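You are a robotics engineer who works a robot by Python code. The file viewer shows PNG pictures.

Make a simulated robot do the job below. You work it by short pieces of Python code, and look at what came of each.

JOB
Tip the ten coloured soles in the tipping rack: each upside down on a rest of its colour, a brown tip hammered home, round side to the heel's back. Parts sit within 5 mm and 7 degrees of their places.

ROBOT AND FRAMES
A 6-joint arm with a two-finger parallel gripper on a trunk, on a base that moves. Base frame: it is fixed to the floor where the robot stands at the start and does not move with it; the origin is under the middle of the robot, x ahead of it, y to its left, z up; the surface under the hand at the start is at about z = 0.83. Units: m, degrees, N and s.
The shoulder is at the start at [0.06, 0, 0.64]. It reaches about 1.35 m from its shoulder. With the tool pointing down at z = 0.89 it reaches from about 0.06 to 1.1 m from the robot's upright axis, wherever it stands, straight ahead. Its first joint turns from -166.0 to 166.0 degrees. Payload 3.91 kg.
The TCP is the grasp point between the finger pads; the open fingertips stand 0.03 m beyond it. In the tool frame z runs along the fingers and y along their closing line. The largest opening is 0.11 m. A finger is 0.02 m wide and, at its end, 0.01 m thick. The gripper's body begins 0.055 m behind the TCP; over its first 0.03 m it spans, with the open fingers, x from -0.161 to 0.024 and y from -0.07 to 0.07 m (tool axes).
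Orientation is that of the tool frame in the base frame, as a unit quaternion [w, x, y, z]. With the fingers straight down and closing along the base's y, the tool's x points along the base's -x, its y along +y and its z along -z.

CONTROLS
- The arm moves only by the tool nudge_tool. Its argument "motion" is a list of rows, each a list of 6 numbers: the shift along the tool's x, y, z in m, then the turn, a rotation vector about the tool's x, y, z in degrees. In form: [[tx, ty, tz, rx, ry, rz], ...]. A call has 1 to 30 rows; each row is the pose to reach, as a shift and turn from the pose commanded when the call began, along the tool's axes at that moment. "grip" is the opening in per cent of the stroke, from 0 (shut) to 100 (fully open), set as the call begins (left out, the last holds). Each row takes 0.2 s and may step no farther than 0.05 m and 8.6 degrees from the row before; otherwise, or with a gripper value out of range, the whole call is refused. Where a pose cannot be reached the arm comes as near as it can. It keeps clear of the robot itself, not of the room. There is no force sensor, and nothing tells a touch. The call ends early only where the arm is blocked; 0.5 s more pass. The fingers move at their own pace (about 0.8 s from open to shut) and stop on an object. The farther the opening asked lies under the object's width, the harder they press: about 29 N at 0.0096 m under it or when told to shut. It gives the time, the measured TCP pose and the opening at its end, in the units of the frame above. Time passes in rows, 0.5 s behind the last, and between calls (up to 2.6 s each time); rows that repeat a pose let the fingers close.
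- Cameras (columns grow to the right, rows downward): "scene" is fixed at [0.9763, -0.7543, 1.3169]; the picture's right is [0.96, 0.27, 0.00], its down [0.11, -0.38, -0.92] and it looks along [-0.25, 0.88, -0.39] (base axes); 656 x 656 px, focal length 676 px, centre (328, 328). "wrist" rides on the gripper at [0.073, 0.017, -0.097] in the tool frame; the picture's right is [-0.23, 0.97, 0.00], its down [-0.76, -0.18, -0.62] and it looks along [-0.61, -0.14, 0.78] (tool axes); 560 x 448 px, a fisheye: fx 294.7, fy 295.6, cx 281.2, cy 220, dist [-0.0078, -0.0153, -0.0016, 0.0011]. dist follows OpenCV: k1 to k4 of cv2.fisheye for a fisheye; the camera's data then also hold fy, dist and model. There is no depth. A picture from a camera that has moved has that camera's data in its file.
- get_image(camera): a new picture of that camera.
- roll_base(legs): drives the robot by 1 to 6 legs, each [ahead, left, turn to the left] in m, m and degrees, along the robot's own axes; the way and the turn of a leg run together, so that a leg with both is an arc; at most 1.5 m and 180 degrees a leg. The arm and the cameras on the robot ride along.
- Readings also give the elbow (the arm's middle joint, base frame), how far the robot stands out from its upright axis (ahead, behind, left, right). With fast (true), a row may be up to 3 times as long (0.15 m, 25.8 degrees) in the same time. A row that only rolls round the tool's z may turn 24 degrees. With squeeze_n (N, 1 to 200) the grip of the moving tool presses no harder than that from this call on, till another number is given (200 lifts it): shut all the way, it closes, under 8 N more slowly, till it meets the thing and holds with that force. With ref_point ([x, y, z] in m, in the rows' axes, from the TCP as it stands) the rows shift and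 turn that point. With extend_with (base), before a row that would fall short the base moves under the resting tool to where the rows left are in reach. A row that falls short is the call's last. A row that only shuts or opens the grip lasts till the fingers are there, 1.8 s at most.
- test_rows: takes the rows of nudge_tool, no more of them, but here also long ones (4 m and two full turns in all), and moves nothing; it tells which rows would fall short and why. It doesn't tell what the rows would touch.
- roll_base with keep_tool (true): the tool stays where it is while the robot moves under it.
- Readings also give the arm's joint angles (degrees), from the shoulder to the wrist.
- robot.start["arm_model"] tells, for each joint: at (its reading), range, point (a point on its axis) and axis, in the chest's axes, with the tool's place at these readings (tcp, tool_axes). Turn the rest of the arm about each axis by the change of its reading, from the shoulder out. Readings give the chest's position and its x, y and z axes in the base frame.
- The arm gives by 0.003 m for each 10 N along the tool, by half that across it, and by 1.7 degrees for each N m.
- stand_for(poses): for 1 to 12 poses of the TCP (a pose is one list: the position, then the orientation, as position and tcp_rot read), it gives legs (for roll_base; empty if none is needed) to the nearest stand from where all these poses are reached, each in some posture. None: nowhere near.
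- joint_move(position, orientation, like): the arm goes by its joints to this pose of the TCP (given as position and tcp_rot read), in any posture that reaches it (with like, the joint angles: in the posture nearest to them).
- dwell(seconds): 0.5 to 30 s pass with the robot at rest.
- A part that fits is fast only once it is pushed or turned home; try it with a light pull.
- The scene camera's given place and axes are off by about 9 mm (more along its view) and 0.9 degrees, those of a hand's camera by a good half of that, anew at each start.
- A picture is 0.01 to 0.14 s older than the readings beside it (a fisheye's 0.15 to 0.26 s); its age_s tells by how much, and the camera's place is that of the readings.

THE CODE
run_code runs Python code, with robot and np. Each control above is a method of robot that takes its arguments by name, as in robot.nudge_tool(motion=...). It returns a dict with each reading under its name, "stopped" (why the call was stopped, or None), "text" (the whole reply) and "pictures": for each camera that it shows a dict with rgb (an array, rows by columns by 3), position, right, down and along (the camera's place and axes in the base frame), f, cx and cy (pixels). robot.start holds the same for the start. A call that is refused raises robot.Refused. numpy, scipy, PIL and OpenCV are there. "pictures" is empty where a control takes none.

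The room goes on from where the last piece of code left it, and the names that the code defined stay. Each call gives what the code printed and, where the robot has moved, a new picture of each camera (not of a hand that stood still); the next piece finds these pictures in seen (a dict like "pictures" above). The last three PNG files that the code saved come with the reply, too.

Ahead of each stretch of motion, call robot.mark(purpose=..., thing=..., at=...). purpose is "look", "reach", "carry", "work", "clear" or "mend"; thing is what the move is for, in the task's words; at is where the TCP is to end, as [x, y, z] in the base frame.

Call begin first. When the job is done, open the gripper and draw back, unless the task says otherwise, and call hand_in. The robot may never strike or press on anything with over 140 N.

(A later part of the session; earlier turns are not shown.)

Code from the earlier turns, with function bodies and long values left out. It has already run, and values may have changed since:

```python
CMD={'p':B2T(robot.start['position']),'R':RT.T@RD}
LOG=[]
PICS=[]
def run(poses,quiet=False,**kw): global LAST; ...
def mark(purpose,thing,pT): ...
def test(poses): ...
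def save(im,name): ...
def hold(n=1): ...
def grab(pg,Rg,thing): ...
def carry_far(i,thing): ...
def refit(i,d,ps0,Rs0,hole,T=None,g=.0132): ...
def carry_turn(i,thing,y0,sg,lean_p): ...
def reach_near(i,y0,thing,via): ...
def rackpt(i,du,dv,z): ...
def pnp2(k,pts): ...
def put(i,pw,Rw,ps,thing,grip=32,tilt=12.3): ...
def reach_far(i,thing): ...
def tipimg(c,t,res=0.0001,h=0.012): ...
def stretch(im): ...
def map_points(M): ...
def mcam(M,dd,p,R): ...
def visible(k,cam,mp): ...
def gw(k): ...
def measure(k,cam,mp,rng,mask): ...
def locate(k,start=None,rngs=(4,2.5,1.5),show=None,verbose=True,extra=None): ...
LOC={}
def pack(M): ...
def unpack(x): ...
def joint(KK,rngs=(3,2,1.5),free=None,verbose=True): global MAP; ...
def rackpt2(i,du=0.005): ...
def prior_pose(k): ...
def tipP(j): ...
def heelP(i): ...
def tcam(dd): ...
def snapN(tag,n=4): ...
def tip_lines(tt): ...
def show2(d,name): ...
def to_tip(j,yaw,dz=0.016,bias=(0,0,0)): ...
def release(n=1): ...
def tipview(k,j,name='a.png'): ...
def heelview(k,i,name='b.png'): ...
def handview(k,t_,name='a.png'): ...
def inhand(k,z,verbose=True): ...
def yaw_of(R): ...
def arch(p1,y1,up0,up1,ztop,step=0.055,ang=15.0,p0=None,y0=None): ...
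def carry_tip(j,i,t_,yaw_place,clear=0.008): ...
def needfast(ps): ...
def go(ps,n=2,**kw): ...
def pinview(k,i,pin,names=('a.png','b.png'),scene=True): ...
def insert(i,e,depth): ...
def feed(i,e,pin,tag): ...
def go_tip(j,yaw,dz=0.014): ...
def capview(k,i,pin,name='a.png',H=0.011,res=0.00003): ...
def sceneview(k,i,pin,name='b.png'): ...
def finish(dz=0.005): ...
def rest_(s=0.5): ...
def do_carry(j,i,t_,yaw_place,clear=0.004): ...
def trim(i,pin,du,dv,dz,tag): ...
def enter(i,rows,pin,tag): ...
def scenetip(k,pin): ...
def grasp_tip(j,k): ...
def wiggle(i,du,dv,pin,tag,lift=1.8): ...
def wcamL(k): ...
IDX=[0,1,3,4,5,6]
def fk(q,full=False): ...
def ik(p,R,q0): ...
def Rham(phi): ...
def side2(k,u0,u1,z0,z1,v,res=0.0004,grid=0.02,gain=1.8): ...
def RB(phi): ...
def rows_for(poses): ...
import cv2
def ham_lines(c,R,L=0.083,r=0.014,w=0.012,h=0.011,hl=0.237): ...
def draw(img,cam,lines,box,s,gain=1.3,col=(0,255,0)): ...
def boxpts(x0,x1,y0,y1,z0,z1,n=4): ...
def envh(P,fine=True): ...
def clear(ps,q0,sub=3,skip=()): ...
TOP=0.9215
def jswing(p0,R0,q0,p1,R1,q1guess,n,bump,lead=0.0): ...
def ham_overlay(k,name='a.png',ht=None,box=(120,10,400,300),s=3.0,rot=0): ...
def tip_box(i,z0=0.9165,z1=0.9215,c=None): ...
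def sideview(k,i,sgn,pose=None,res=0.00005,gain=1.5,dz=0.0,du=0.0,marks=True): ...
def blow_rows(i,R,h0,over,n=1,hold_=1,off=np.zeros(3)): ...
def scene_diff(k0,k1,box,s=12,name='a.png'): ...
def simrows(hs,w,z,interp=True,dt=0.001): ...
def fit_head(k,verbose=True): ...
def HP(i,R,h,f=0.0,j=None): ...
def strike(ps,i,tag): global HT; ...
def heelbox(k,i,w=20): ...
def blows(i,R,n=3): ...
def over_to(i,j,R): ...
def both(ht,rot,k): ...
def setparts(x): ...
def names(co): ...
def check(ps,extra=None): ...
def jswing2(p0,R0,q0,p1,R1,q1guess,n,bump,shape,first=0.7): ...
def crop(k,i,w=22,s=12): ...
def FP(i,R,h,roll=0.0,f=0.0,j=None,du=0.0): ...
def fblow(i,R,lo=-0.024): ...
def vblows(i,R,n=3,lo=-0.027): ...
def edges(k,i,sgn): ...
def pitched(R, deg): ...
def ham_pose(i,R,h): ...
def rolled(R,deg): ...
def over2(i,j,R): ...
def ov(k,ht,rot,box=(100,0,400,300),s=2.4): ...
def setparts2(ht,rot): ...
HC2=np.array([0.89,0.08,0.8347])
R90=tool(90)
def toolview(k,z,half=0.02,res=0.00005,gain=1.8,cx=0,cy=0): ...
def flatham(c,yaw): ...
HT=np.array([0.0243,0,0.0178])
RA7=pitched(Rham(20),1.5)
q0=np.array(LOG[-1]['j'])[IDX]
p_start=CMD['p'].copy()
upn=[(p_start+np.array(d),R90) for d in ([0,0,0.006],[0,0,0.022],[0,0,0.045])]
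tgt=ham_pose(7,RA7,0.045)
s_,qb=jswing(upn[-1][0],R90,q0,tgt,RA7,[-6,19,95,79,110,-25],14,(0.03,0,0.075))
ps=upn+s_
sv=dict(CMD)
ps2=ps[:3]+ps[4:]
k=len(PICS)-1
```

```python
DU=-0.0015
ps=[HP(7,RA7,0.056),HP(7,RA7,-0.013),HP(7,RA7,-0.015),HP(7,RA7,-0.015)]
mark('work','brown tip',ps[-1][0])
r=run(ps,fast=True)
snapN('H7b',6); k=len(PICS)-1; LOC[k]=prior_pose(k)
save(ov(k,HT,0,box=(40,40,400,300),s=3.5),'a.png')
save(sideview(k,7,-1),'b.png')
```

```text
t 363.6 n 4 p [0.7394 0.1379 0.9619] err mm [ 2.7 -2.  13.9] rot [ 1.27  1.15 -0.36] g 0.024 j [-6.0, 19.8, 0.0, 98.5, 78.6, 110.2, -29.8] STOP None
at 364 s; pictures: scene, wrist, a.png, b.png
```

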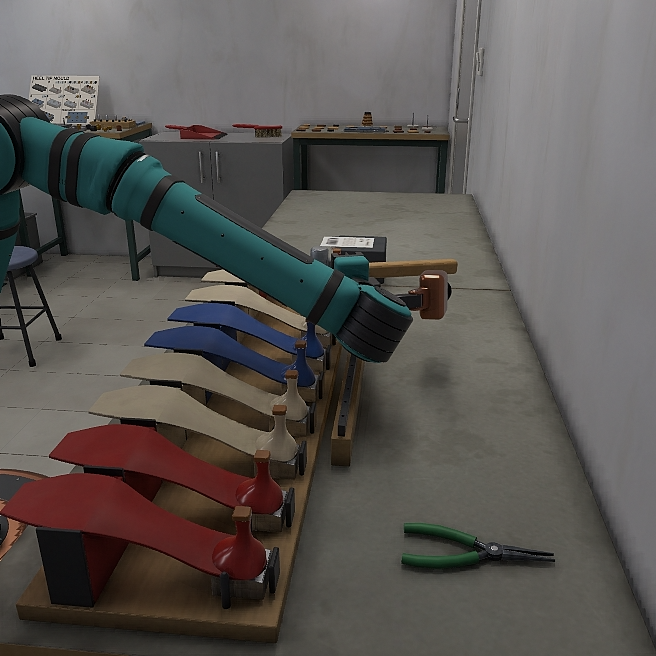

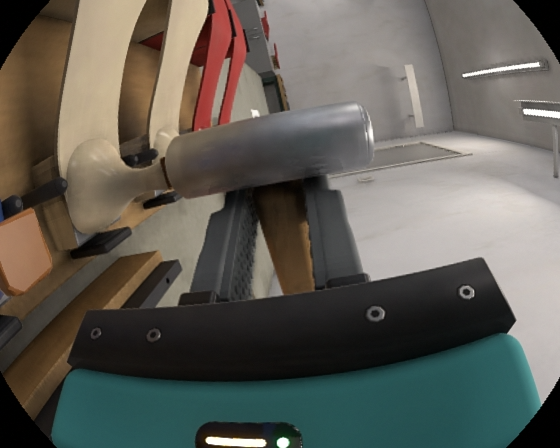

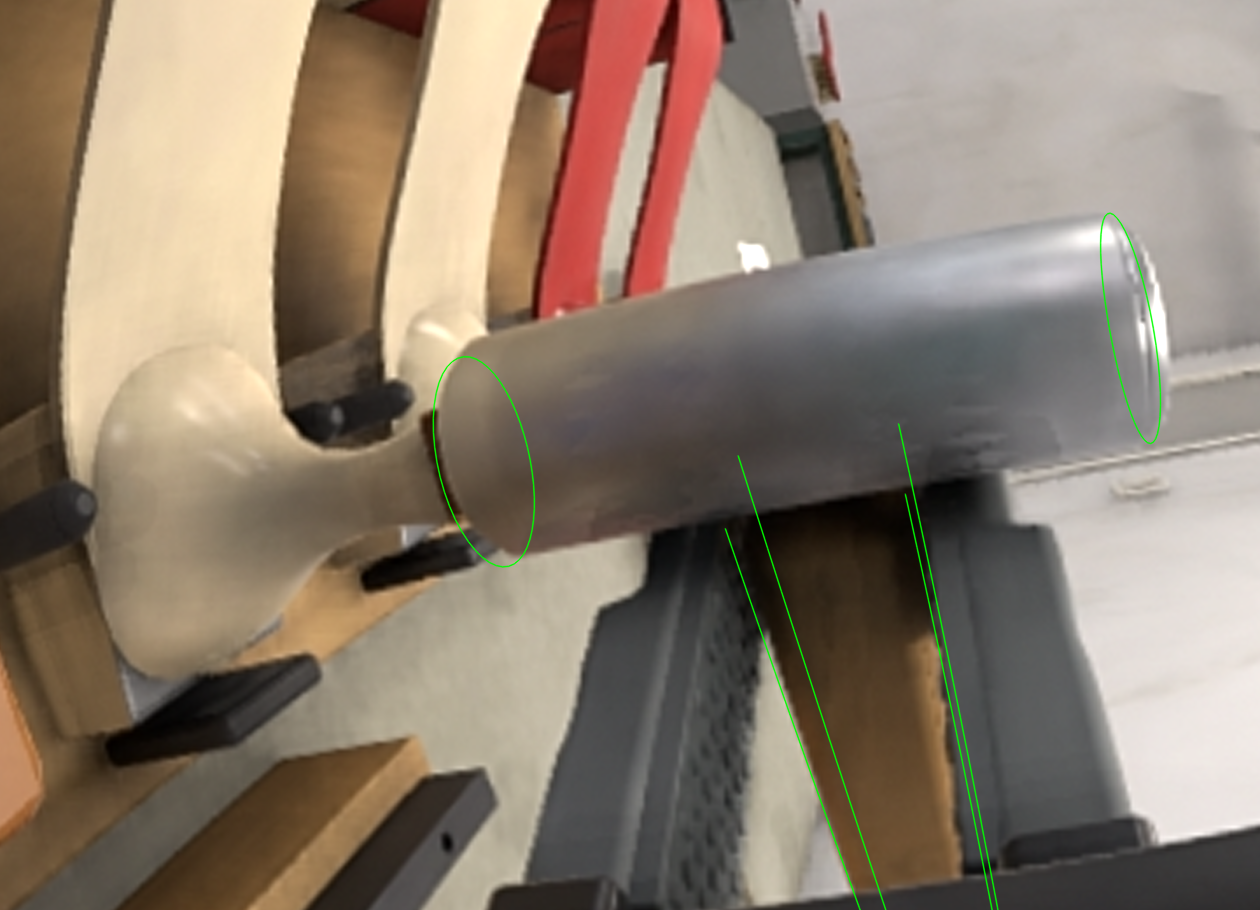

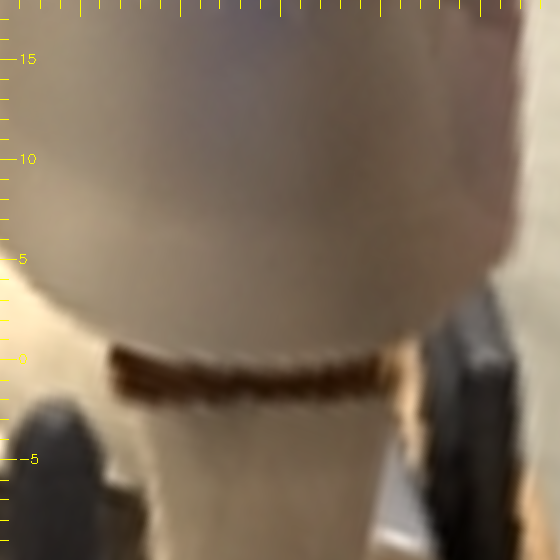

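```python
ps=[HP(7,RA7,-0.020),HP(7,RA7,-0.023),HP(7,RA7,-0.023)]
mark('work','brown tip',ps[-1][0])
r=run(ps)
snapN('H7c',6); k=len(PICS)-1; LOC[k]=prior_pose(k)
save(ov(k,HT,0,box=(40,40,400,300),s=3.5),'a.png')
save(np.hstack([sideview(k-1,7,-1),sideview(k,7,-1)]),'b.png')
print(r['text'])
```

```text
t 364.6 n 3 p [0.7399 0.1376 0.9538] err mm [ 3.2 -2.2 13.8] rot [ 1.56  1.5  -0.21] g 0.0376 j [-5.9, 20.2, 0.0, 99.0, 78.6, 110.2, -30.3] STOP None
time_s: 364.6
position: [0.7077, 0.256, 0.9538]
tcp_rot: [-0.184, -0.172, 0.683, 0.686]
grip_width: 0.0376
joint angles: [-5.9, 20.2, 0.0, 99.0, 78.6, 110.2, -30.3]
elbow: [0.3044, 0.026, 1.1767]
joints allow a turn about the tool's z of: [180.0, -110.0]
robot x, y, heading: [0.0013, -0.0011, 0.1]
stands out: [0.888, 0.305, 0.305, 0.305]
chest position: [0.0612, -0.0011, 0.6395]
chest axes: [[1.0, 0.0001, -0.0019], [-0.0001, 1.0, 0.0005], [0.0019, -0.0005, 1.0]]
at 365 s; pictures: scene, wrist, a.png, b.png
```

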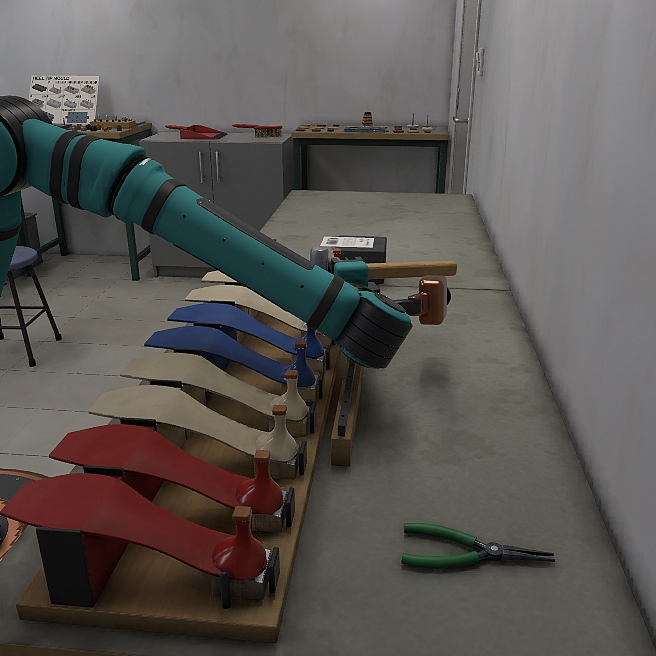

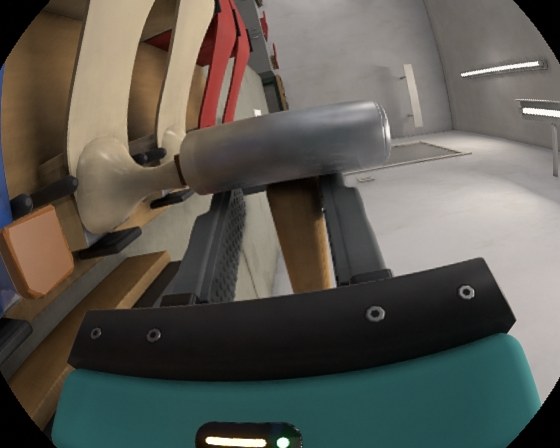

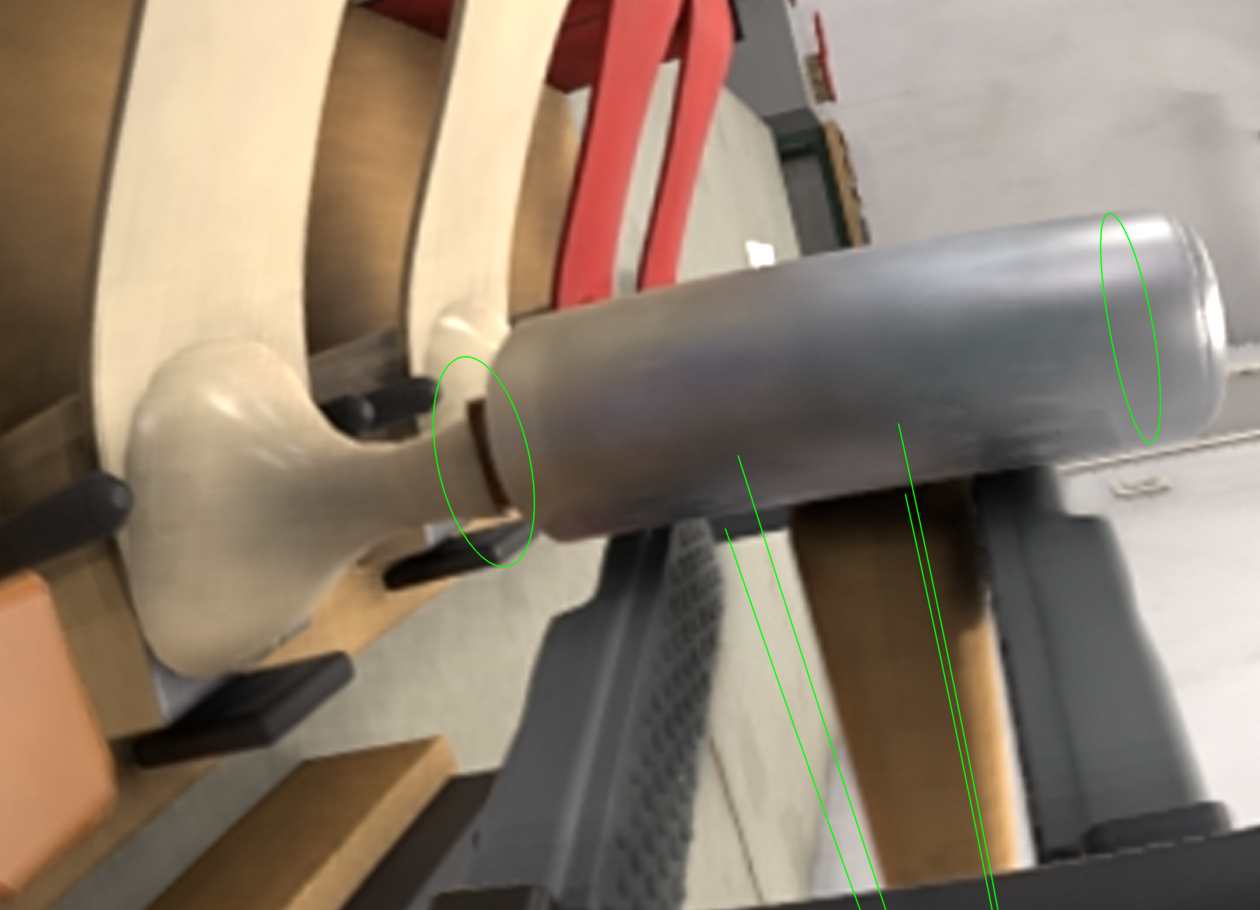

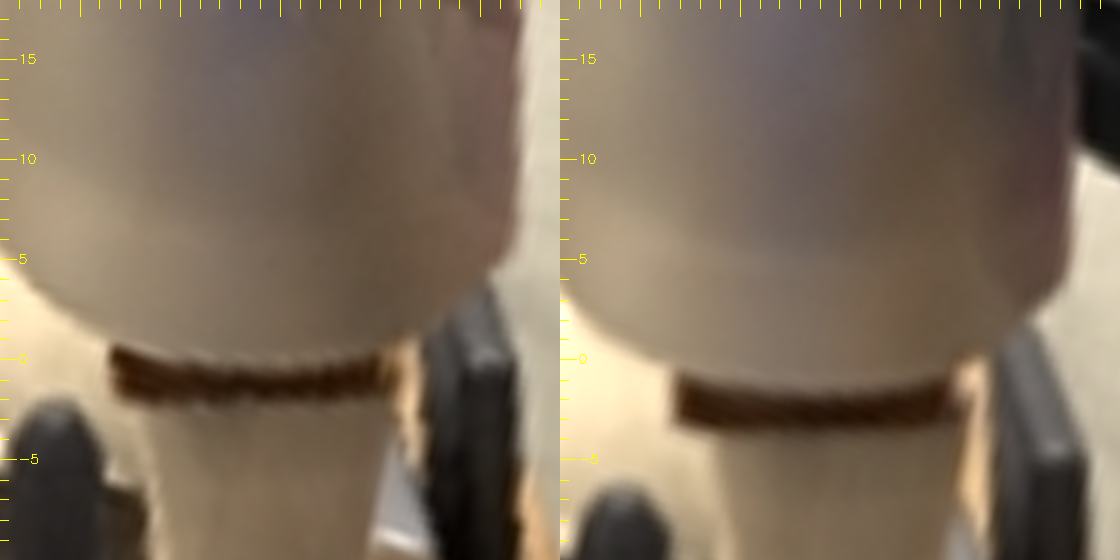

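```python
ps=[HP(7,RA7,h) for h in (-0.019,-0.014,-0.008,0.0,0.012,0.03,0.042)]
mark('clear','brown tip',ps[-1][0])
r=run(ps)
snapN('H7d',6); k=len(PICS)-1; LOC[k]=prior_pose(k)
save(ov(k,HT,0,box=(40,40,400,300),s=3.5),'a.png')
save(np.hstack([sideview(147,7,-1),sideview(k,7,-1)]),'b.png')
scene_diff(147,k,(290,285,350,370),s=8,name='c.png')
```

```text
t 366.9 n 7 p [0.7364 0.1404 1.0053] err mm [-0.3  0.6  0.3] rot [-0.01 -0.02  0.06] g 0.0242 j [-6.1, 17.7, 0.0, 95.9, 78.7, 110.6, -26.2] STOP None
at 367 s; pictures: scene, wrist, a.png, b.png, c.png
```

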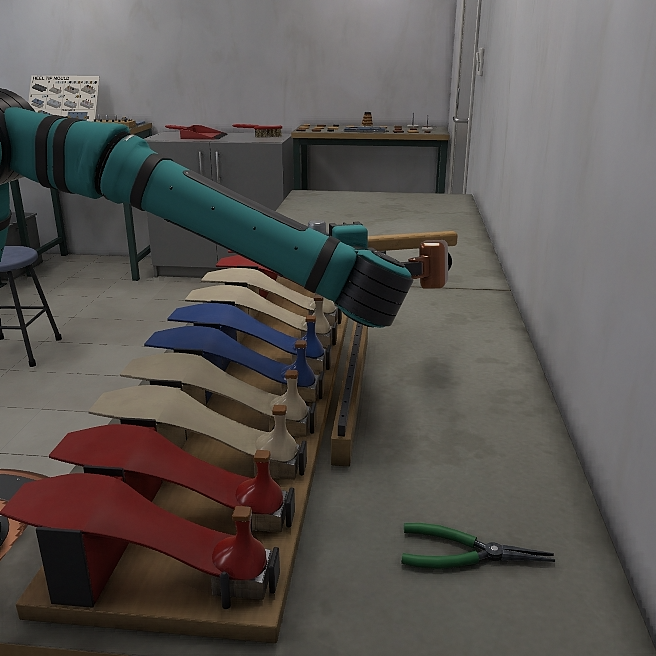

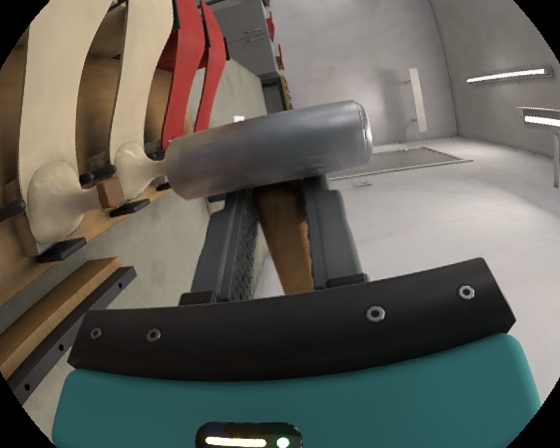

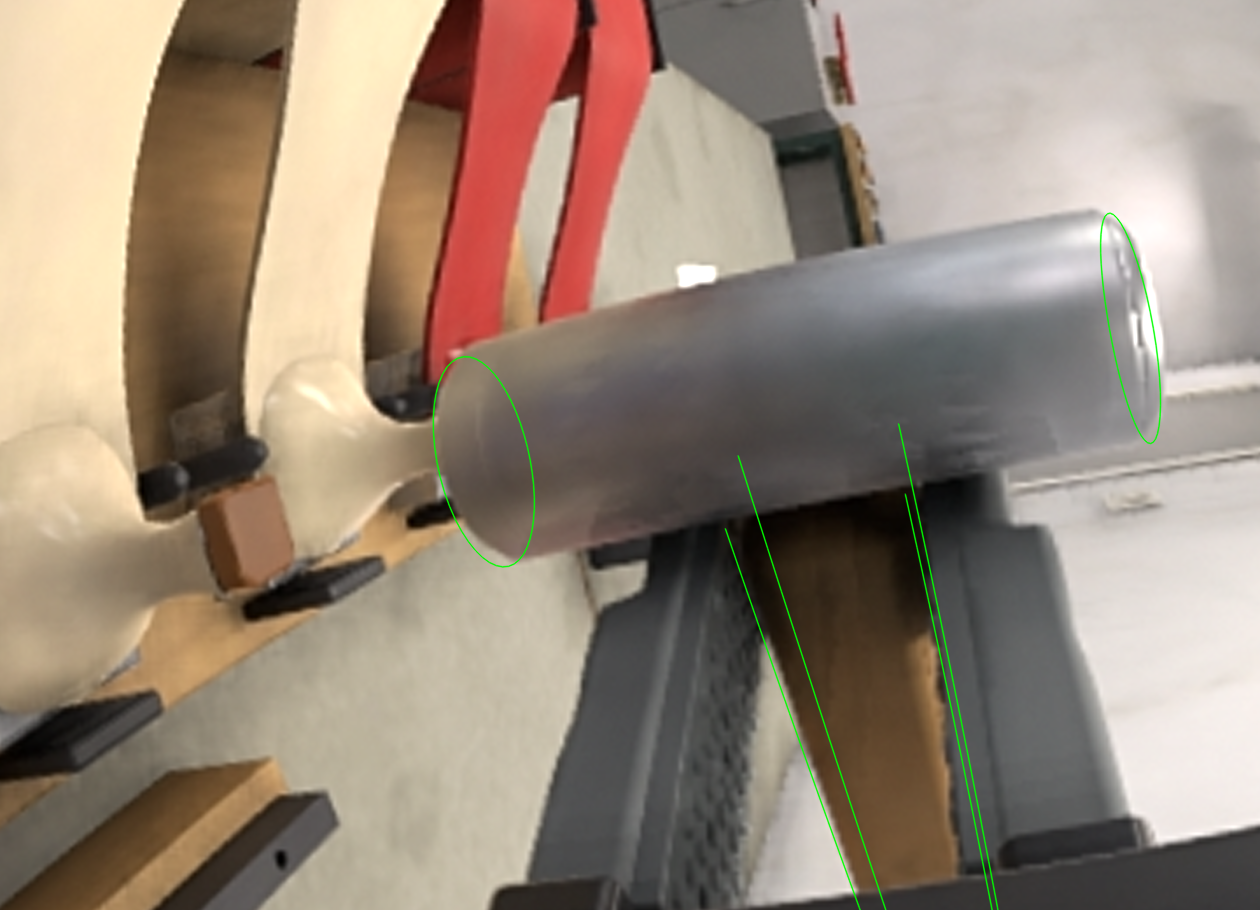

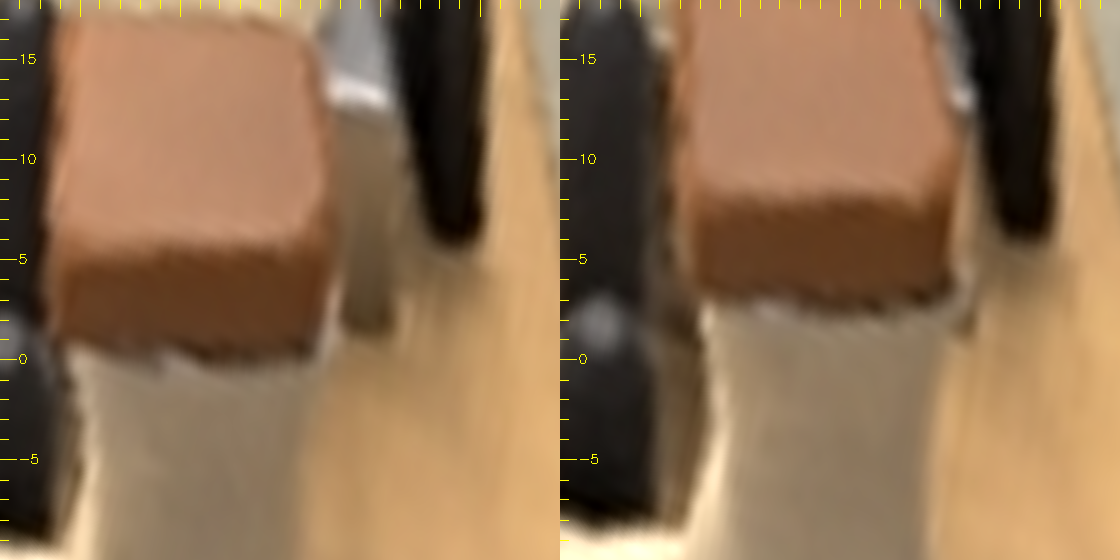

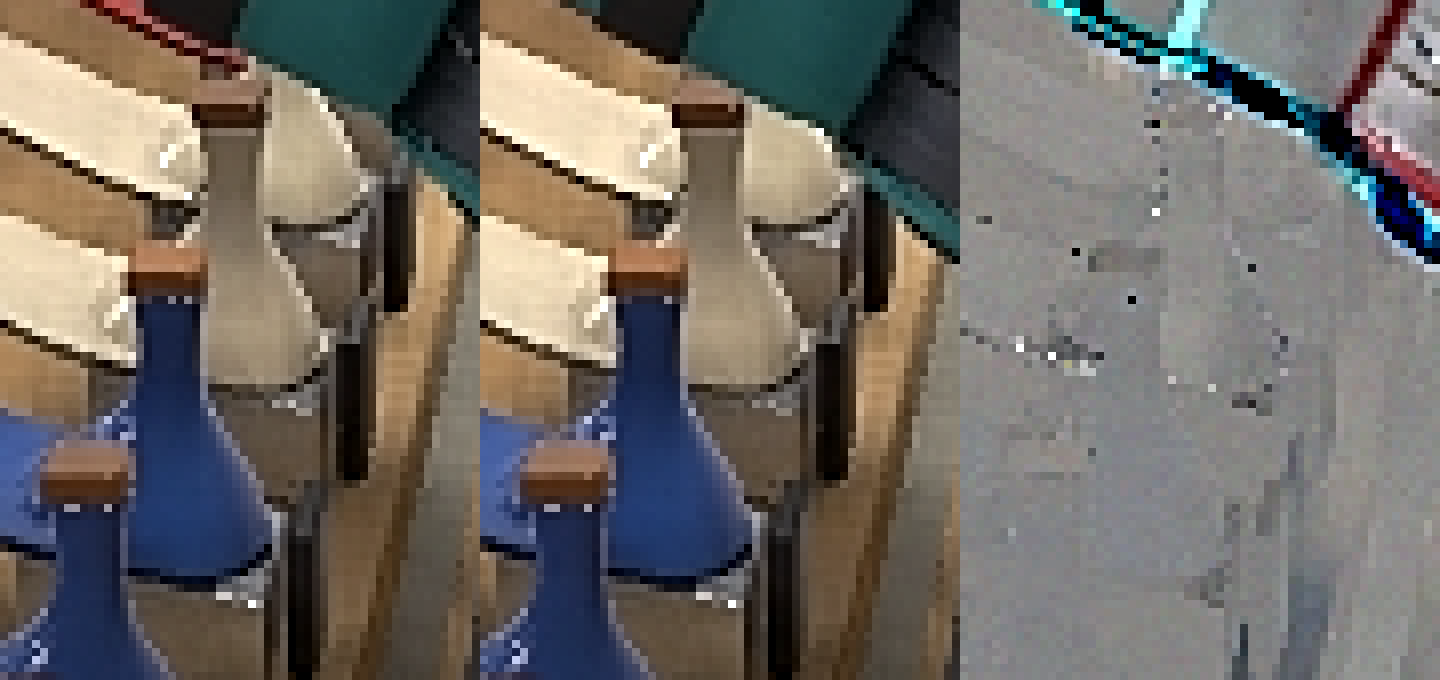

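```python
pput=HC2-R90@HT; print(pput)
q0=np.array(LOG[-1]['j'])[IDX]
s_,qb=jswing(CMD['p'],CMD['R'],q0,pput+[0,0,0.035],R90,[-17,25,77,0,78,-82],14,(0.03,0,0.08))
ps=s_[:-1]+[(pput+[0,0,dz],R90) for dz in (0.028,0.014,0.005,0.0015)]
Q=clear(ps[:-6],q0)
print(np.round([np.linalg.norm(b[0]-a[0]) for a,b in zip([(CMD['p'],)]+ps[:-1],ps)],3))
mark('carry','hammer',pput)
r=go(ps,1)
mark('clear','hammer',pput+[0,0,0.05])
r=run(hold(1),grip=34)
tip7=heelP(7).copy(); tip7[2]=0.9473+0.012
P=[pput+[0,0.001,0.012],pput+[-0.001,0.002,0.045],pput+[-0.018,0.007,0.088],pput+[-0.055,0.015,0.120],pput+[-0.10,0.026,0.131],
   tip7+[0.04,-0.008,0.022],tip7+[0.014,-0.002,0.014],tip7+[0.002,0,0.005],tip7]
ps=[(p,R90) for p in P]
Q=check(ps)
mark('reach','brown tip',tip7-[0,0,0.012])
r=go(ps,1,grip=28)
snapN('pull7a2',6); k=len(PICS)-1; LOC[k]=locate(k)
save(toolview(k,LOC[k][0][2]-TOP),'a.png')
```

```text
[0.89   0.1043 0.8525]
{'head': (39, 168), 'handle': (65, 105), 'fingers': (64, 167), 'palm': (70, 128), 'cam': (107, 198), 'box': (132, 65), 'wrist': (78, 120), 'forearm': (79, 184)}
q min [-16.  18.  73.  11.  88. -73.] max [ -6.  25.  94.  77. 110. -26.] max step [1.  1.  4.1 7.4 4.7 6.4]
[0.005 0.011 0.015 0.015 0.015 0.016 0.018 0.02  0.022 0.023 0.024 0.021 0.013 0.012 0.014 0.009 0.004]
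t 370.8 n 18 p [0.891  0.1037 0.8528] err mm [ 1.  -0.6 -1.2] rot [ 0.17  0.15 -0.27] g 0.0242 j [-17.1, 25.1, 0.0, 79.6, 0.1, 75.3, -82.1] STOP None
t 371.5 n 1 p [0.8898 0.103  0.8534] err mm [-0.2 -1.3 -0.6] rot [ 0.15 -0.17 -0.18] g 0.0375 j [-17.1, 24.9, 0.0, 79.8, 0.0, 74.8, -82.0] STOP None
{'fingers': (7, 156), 'palm': (84, 129), 'cam': (127, 184), 'box': (96, 131), 'wrist': (189, 127), 'forearm': (147, 191)}
q min [-23.   7.  74.  -0.  76. -82.] max [-17.  25.  93.  -0.  84. -76.] max step [1.4 4.4 5.2 0.1 3.5 1.4]
t 373.6 n 10 p [0.7095 0.1487 0.9593] err mm [-0.2  1.4 -0. ] rot [ 0.15 -0.17 -0.18] g 0.0306 j [-23.0, 7.0, 0.0, 93.6, -0.1, 79.1, -76.1] STOP None
151 pull7a2 n 113 inl 98 true-cmd rot [-0.13  0.02 -0.13] mm [0.4 1.3 5.2] sd [0.5 0.2 0.4] prior [0.3 1.1 0.5]
at 374 s; pictures: scene, wrist, a.png
```

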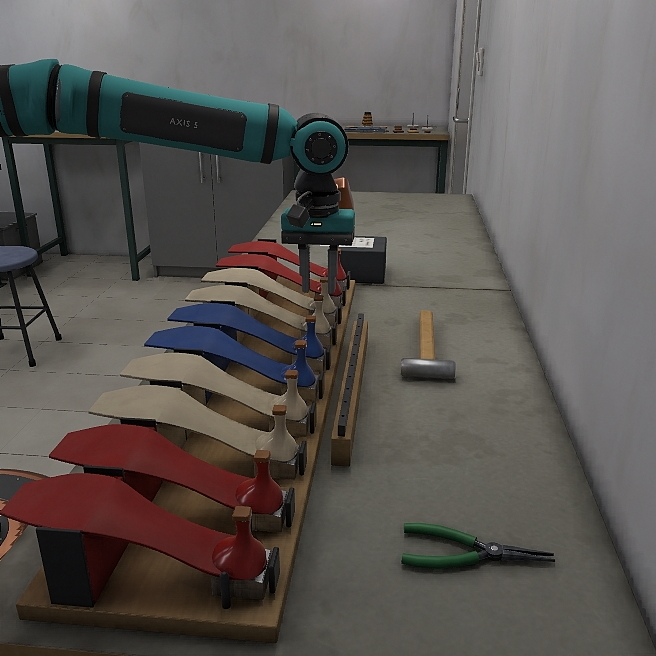

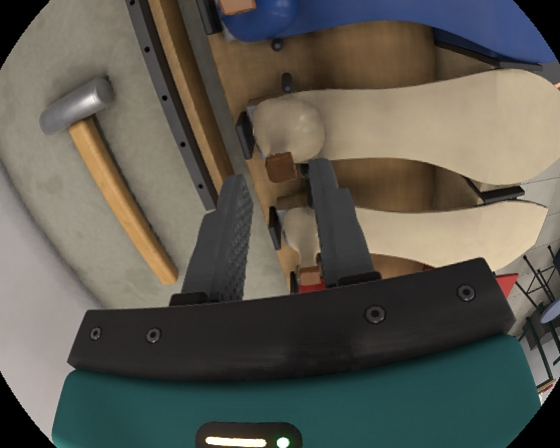

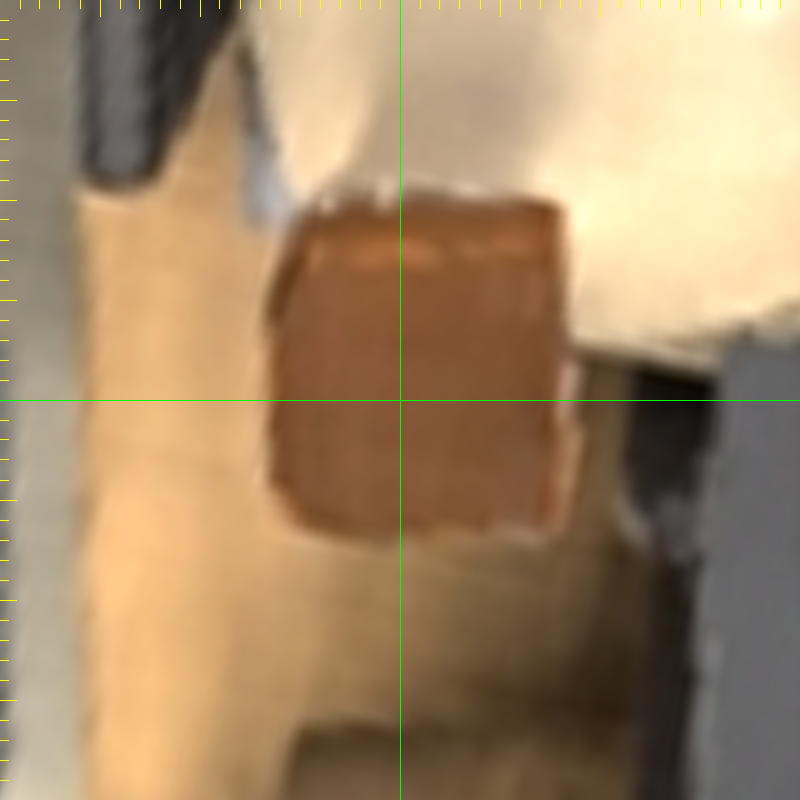

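```python
pg=CMD['p']+np.array([-0.0004,-0.0005,-0.0112])
mark('reach','brown tip',pg)
r=run([(CMD['p']+[0,0,-0.006],R90),(pg,R90)],grip=22)
r=run(hold(1),grip=0,squeeze_n=9)
snapN('pull7g2',8); kg=len(PICS)-1
mark('work','brown tip',pg+[0,0,0.0035])
r=run([(pg+[0,0,0.002],R90),(pg+[0,0,0.004],R90),(pg+[0,0,0.004],R90)])
snapN('pull7u2',8); ku=len(PICS)-1
LOC[kg]=locate(kg); LOC[ku]=locate(ku)
save(np.hstack([cv2.resize(np.clip(PICS[kk]['w']['rgb'][70:230,210:370]*1.4,0,255).astype(np.uint8),None,fx=5,fy=5,interpolation=cv2.INTER_CUBIC) for kk in (kg,ku)]),'a.png')
scene_diff(kg,ku,(290,275,350,345),s=9,name='c.png')
```

```text
t 374.4 n 2 p [0.7091 0.1485 0.9478] err mm [-0.1  1.7 -0.3] rot [-0.09 -0.07 -0.27] g 0.024 j [-23.1, 7.1, 0.0, 94.7, -0.1, 77.9, -76.0] STOP None
t 375.5 n 1 p [0.7097 0.1487 0.9482] err mm [0.4 1.9 0.1] rot [-0.24  0.1  -0.27] g 0.0145 j [-23.1, 7.2, 0.0, 94.5, -0.2, 78.2, -76.0] STOP None
t 376.2 n 3 p [0.7096 0.1468 0.9527] err mm [0.3 0.  0.6] rot [-0.32  0.03 -0.27] g 0.0145 j [-23.0, 7.1, 0.0, 94.2, -0.2, 78.6, -76.1] STOP None
152 pull7g2 n 102 inl 83 true-cmd rot [-0.36  0.19 -0.15] mm [-0.1  1.   0.7] sd [0.5 0.1 0.4] prior [1.2 1.7 0.4]
153 pull7u2 n 99 inl 81 true-cmd rot [-0.28  0.21 -0.13] mm [-0.7  1.3 -0.3] sd [0.6 0.1 0.5] prior [0.7 0.7 0.6]
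at 376 s; pictures: scene, wrist, a.png, c.png
```

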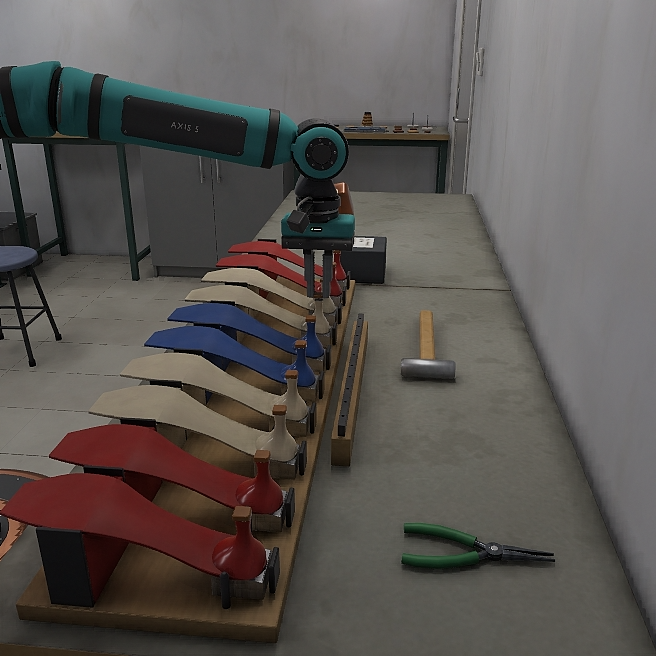

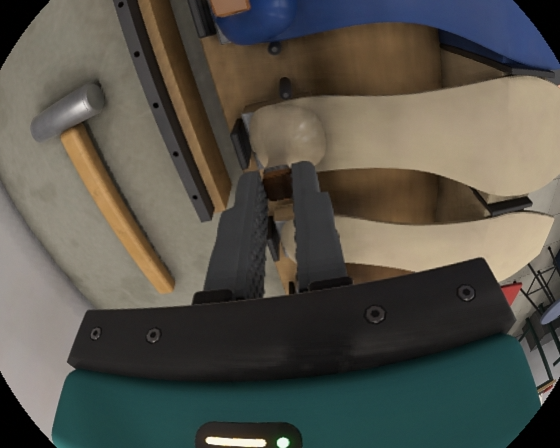

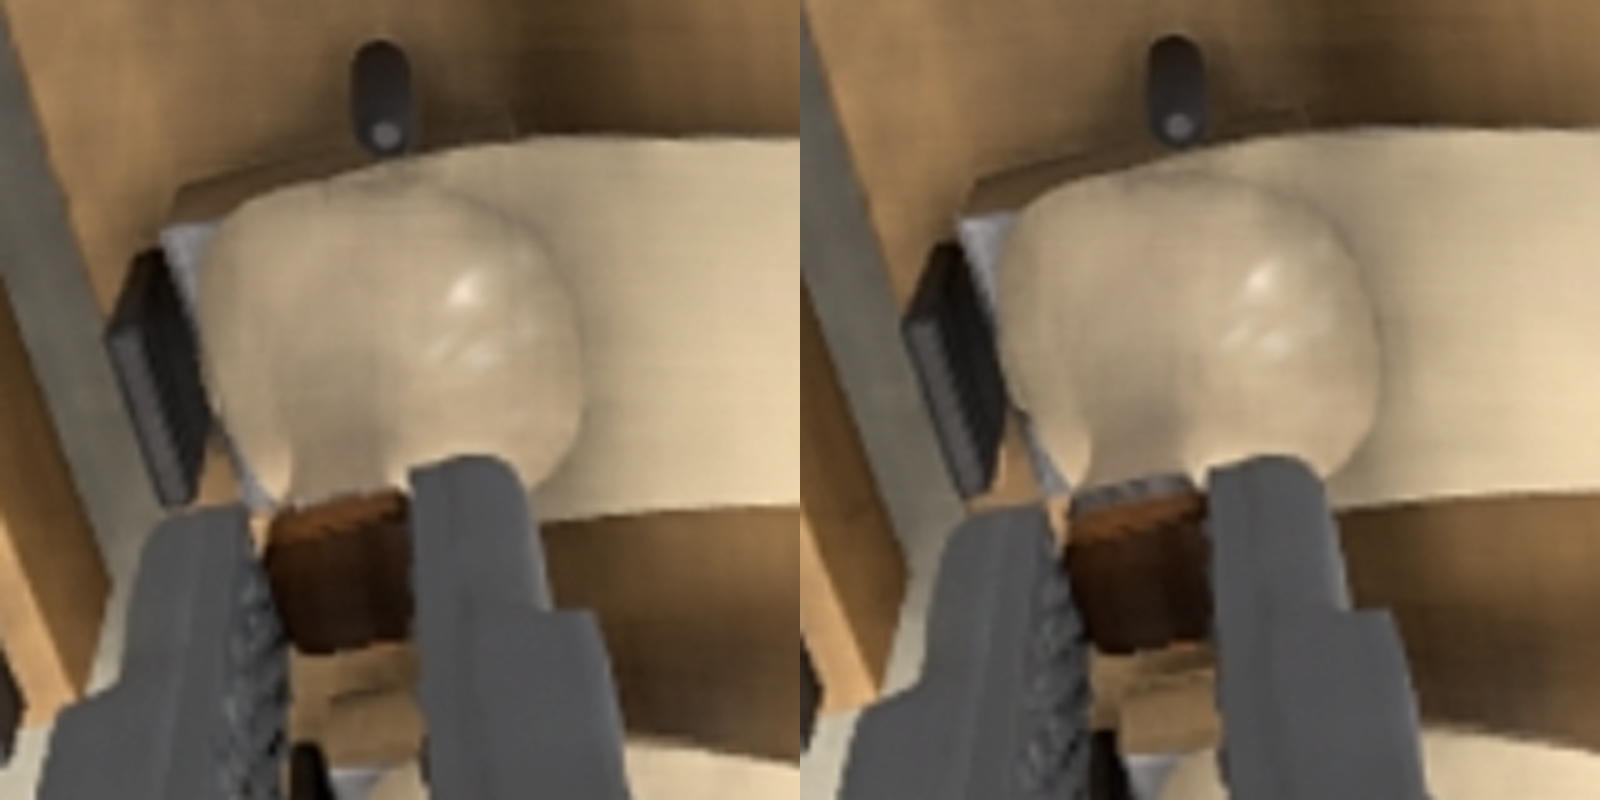

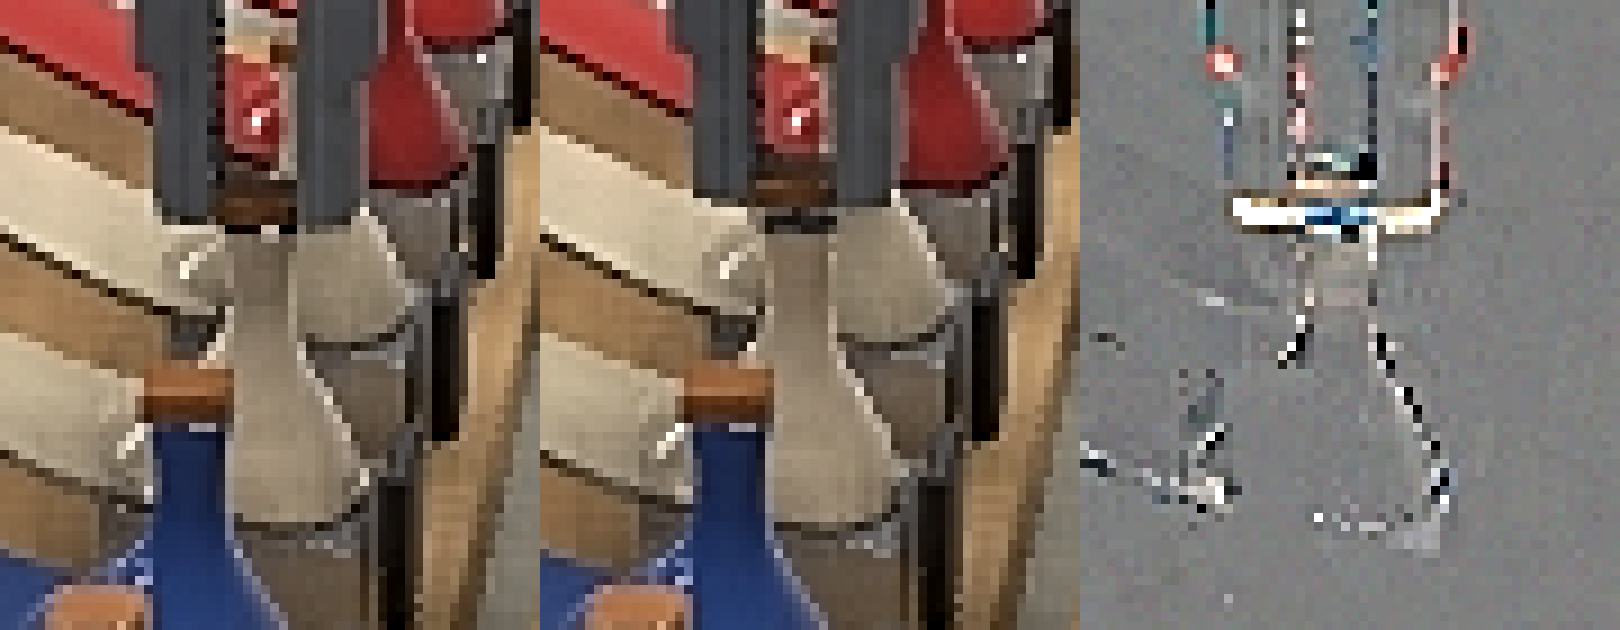

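```python
print([(i,d.get('tag')) for i,d in enumerate(PICS)][:62])
save(cv2.resize(np.clip(robot.start['pictures']['scene']['rgb']*1.3,0,255).astype(np.uint8),None,fx=2,fy=2,interpolation=cv2.INTER_CUBIC),'a.png')
im=robot.start['pictures']['scene']['rgb']
save(cv2.resize(np.clip(im[220:480,280:420]*1.5,0,255).astype(np.uint8),None,fx=5,fy=5,interpolation=cv2.INTER_CUBIC),'b.png')
save(cv2.resize(np.clip(PICS[130]['w']['rgb'][50:240,70:200]*1.1,0,255).astype(np.uint8),None,fx=6,fy=6,interpolation=cv2.INTER_CUBIC),'c.png')
```

```text
[(0, 'start'), (1, 'v1'), (2, 'v2'), (3, 'pre1'), (4, 'g1'), (5, 'l1'), (6, 'a1'), (7, 'p1'), (8, 'pre4'), (9, 'g4'), (10, 'l4'), (11, 'p4'), (12, 'p4b'), (13, 'p4c'), (14, 'rel4'), (15, 'pre2'), (16, 'g2'), (17, 'a2'), (18, 'rel2'), (19, 'pre3'), (20, 'g3'), (21, 'l3'), (22, 'a3'), (23, 'rel5'), (24, 'pre5'), (25, 'a5'), (26, 'rel4'), (27, 'pre6'), (28, 'a6'), (29, 'rel7'), (30, 'pre8'), (31, 'a8'), (32, 'rel6'), (33, 'pre7'), (34, 'a7'), (35, 'rel9'), (36, 'pre9'), (37, 'a9'), (38, 'rel10'), (39, 'pre10'), (40, 'a10'), (41, 'rel8'), (42, 'up8'), (43, 't1pre'), (44, 't1g'), (45, 't1up'), (46, 't1up2'), (47, 'h1a'), (48, 'h1b'), (49, 'h1c'), (50, 'h1d'), (51, 'h1e'), (52, 'h1f'), (53, 't2a'), (54, 't2a_'), (55, 't2g'), (56, 'h2a'), (57, 'h2b'), (58, 'h2c'), (59, 'h2d'), (60, 'h2e'), (61, 'h2f')]
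at 376 s; pictures: a.png, b.png, c.png
```

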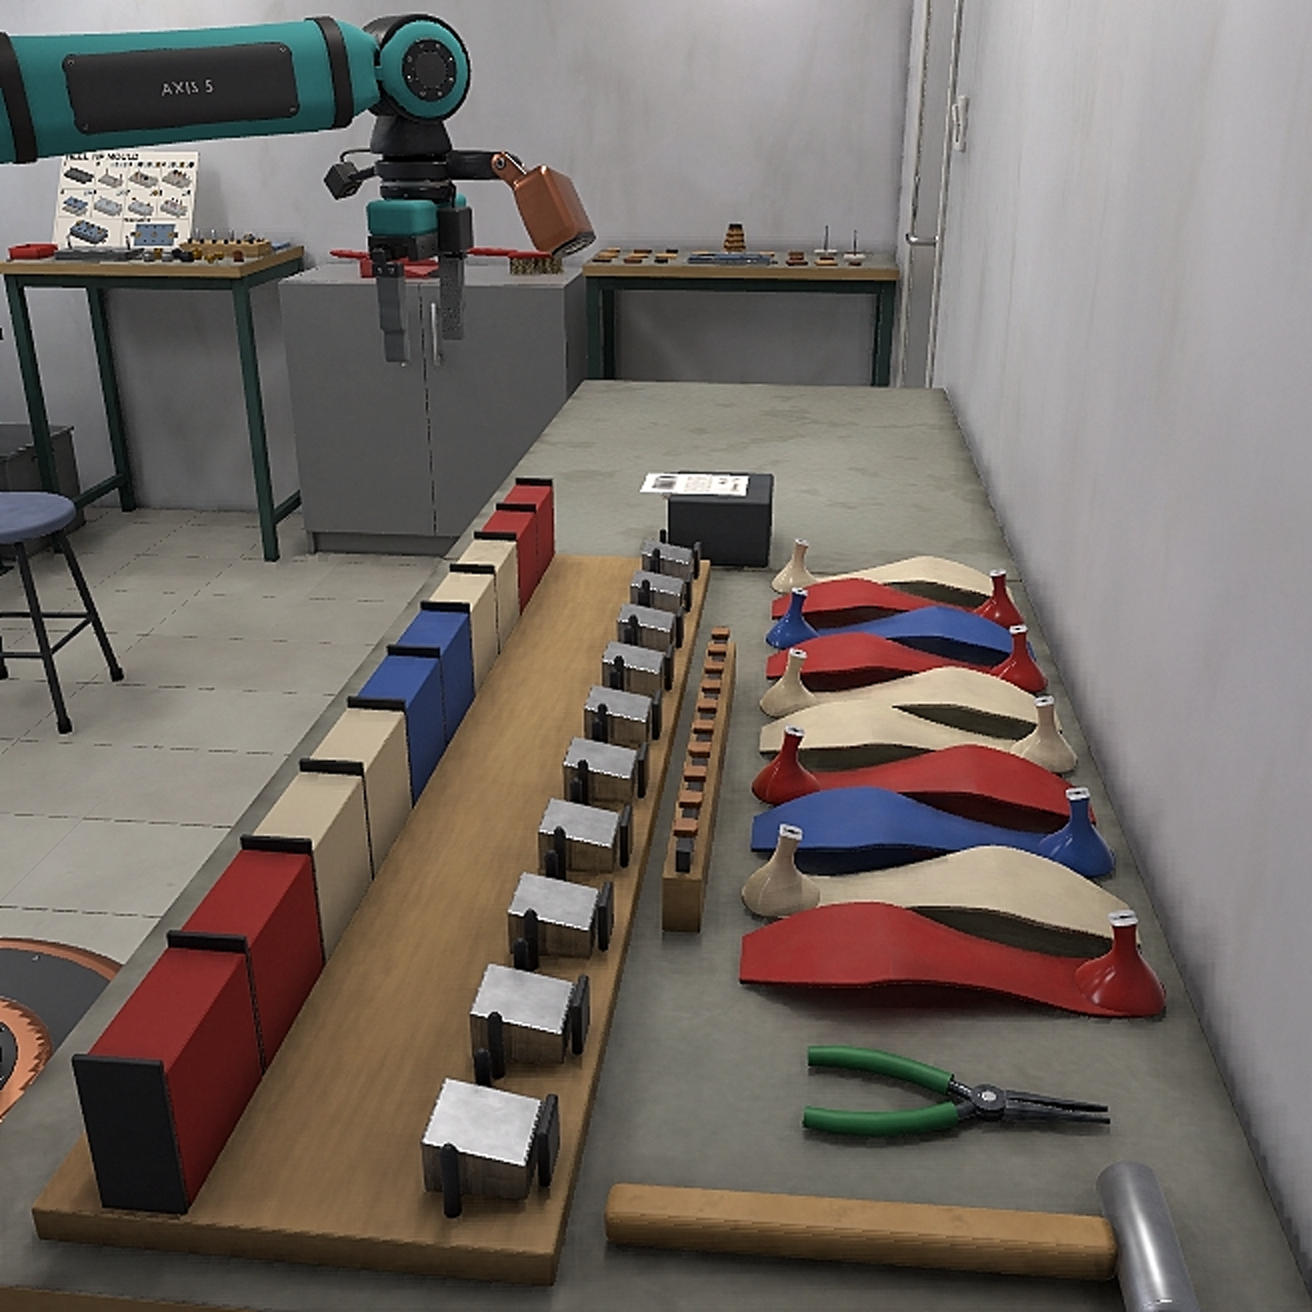

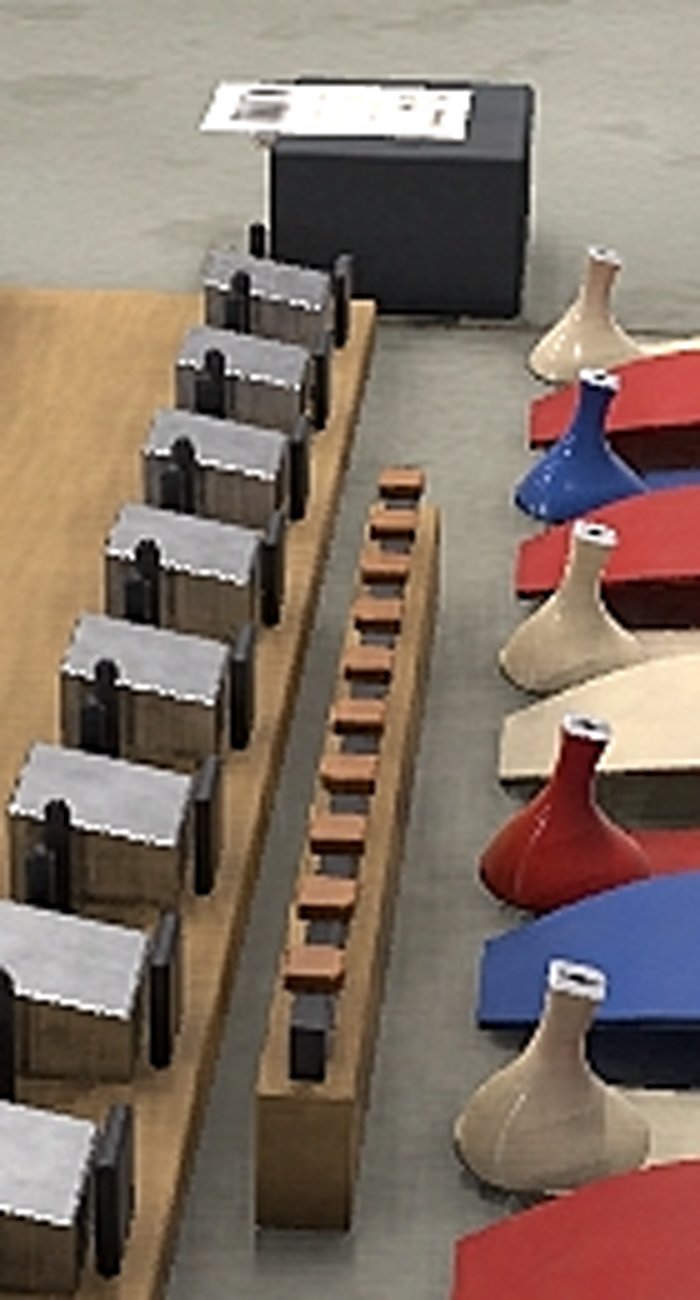

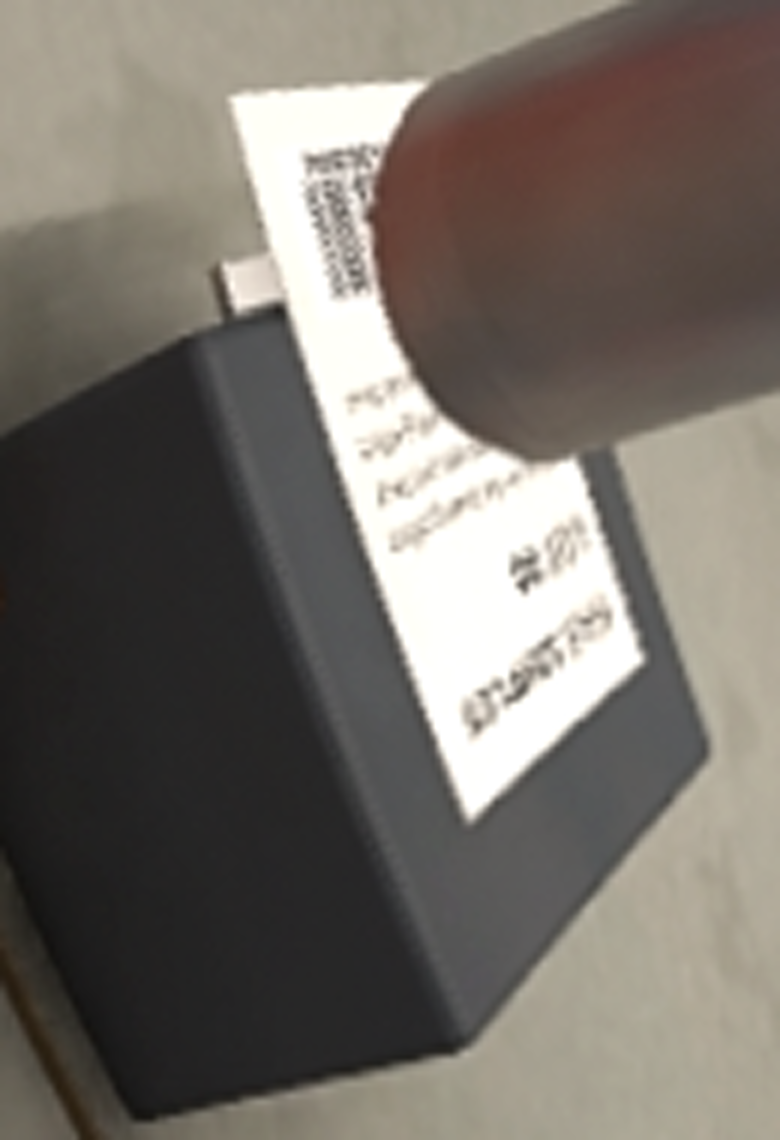

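```python
mark('work','brown tip',pg)
r=run([(pg+[0,0,0.001],R90),(pg+[0,0,-0.003],R90),(pg+[0,0,-0.008],R90),(pg+[0,0,-0.012],R90),(pg+[0,0,-0.012],R90)],grip=0,squeeze_n=200)
snapN('push7',6); kp=len(PICS)-1
save(np.hstack([cv2.resize(np.clip(PICS[kk]['w']['rgb'][70:230,210:370]*1.4,0,255).astype(np.uint8),None,fx=5,fy=5,interpolation=cv2.INTER_CUBIC) for kk in (kg,kp)]),'a.png')
scene_diff(kg,kp,(290,275,350,345),s=9,name='c.png')
```

```text
t 377.2 n 5 p [0.7082 0.1462 0.9471] err mm [-1.1 -0.6 11. ] rot [-0.1  -0.24 -0.11] g 0.0143 j [-23.0, 7.2, 0.0, 94.9, -0.1, 77.6, -76.2] STOP None
at 377 s; pictures: scene, wrist, a.png, c.png
```

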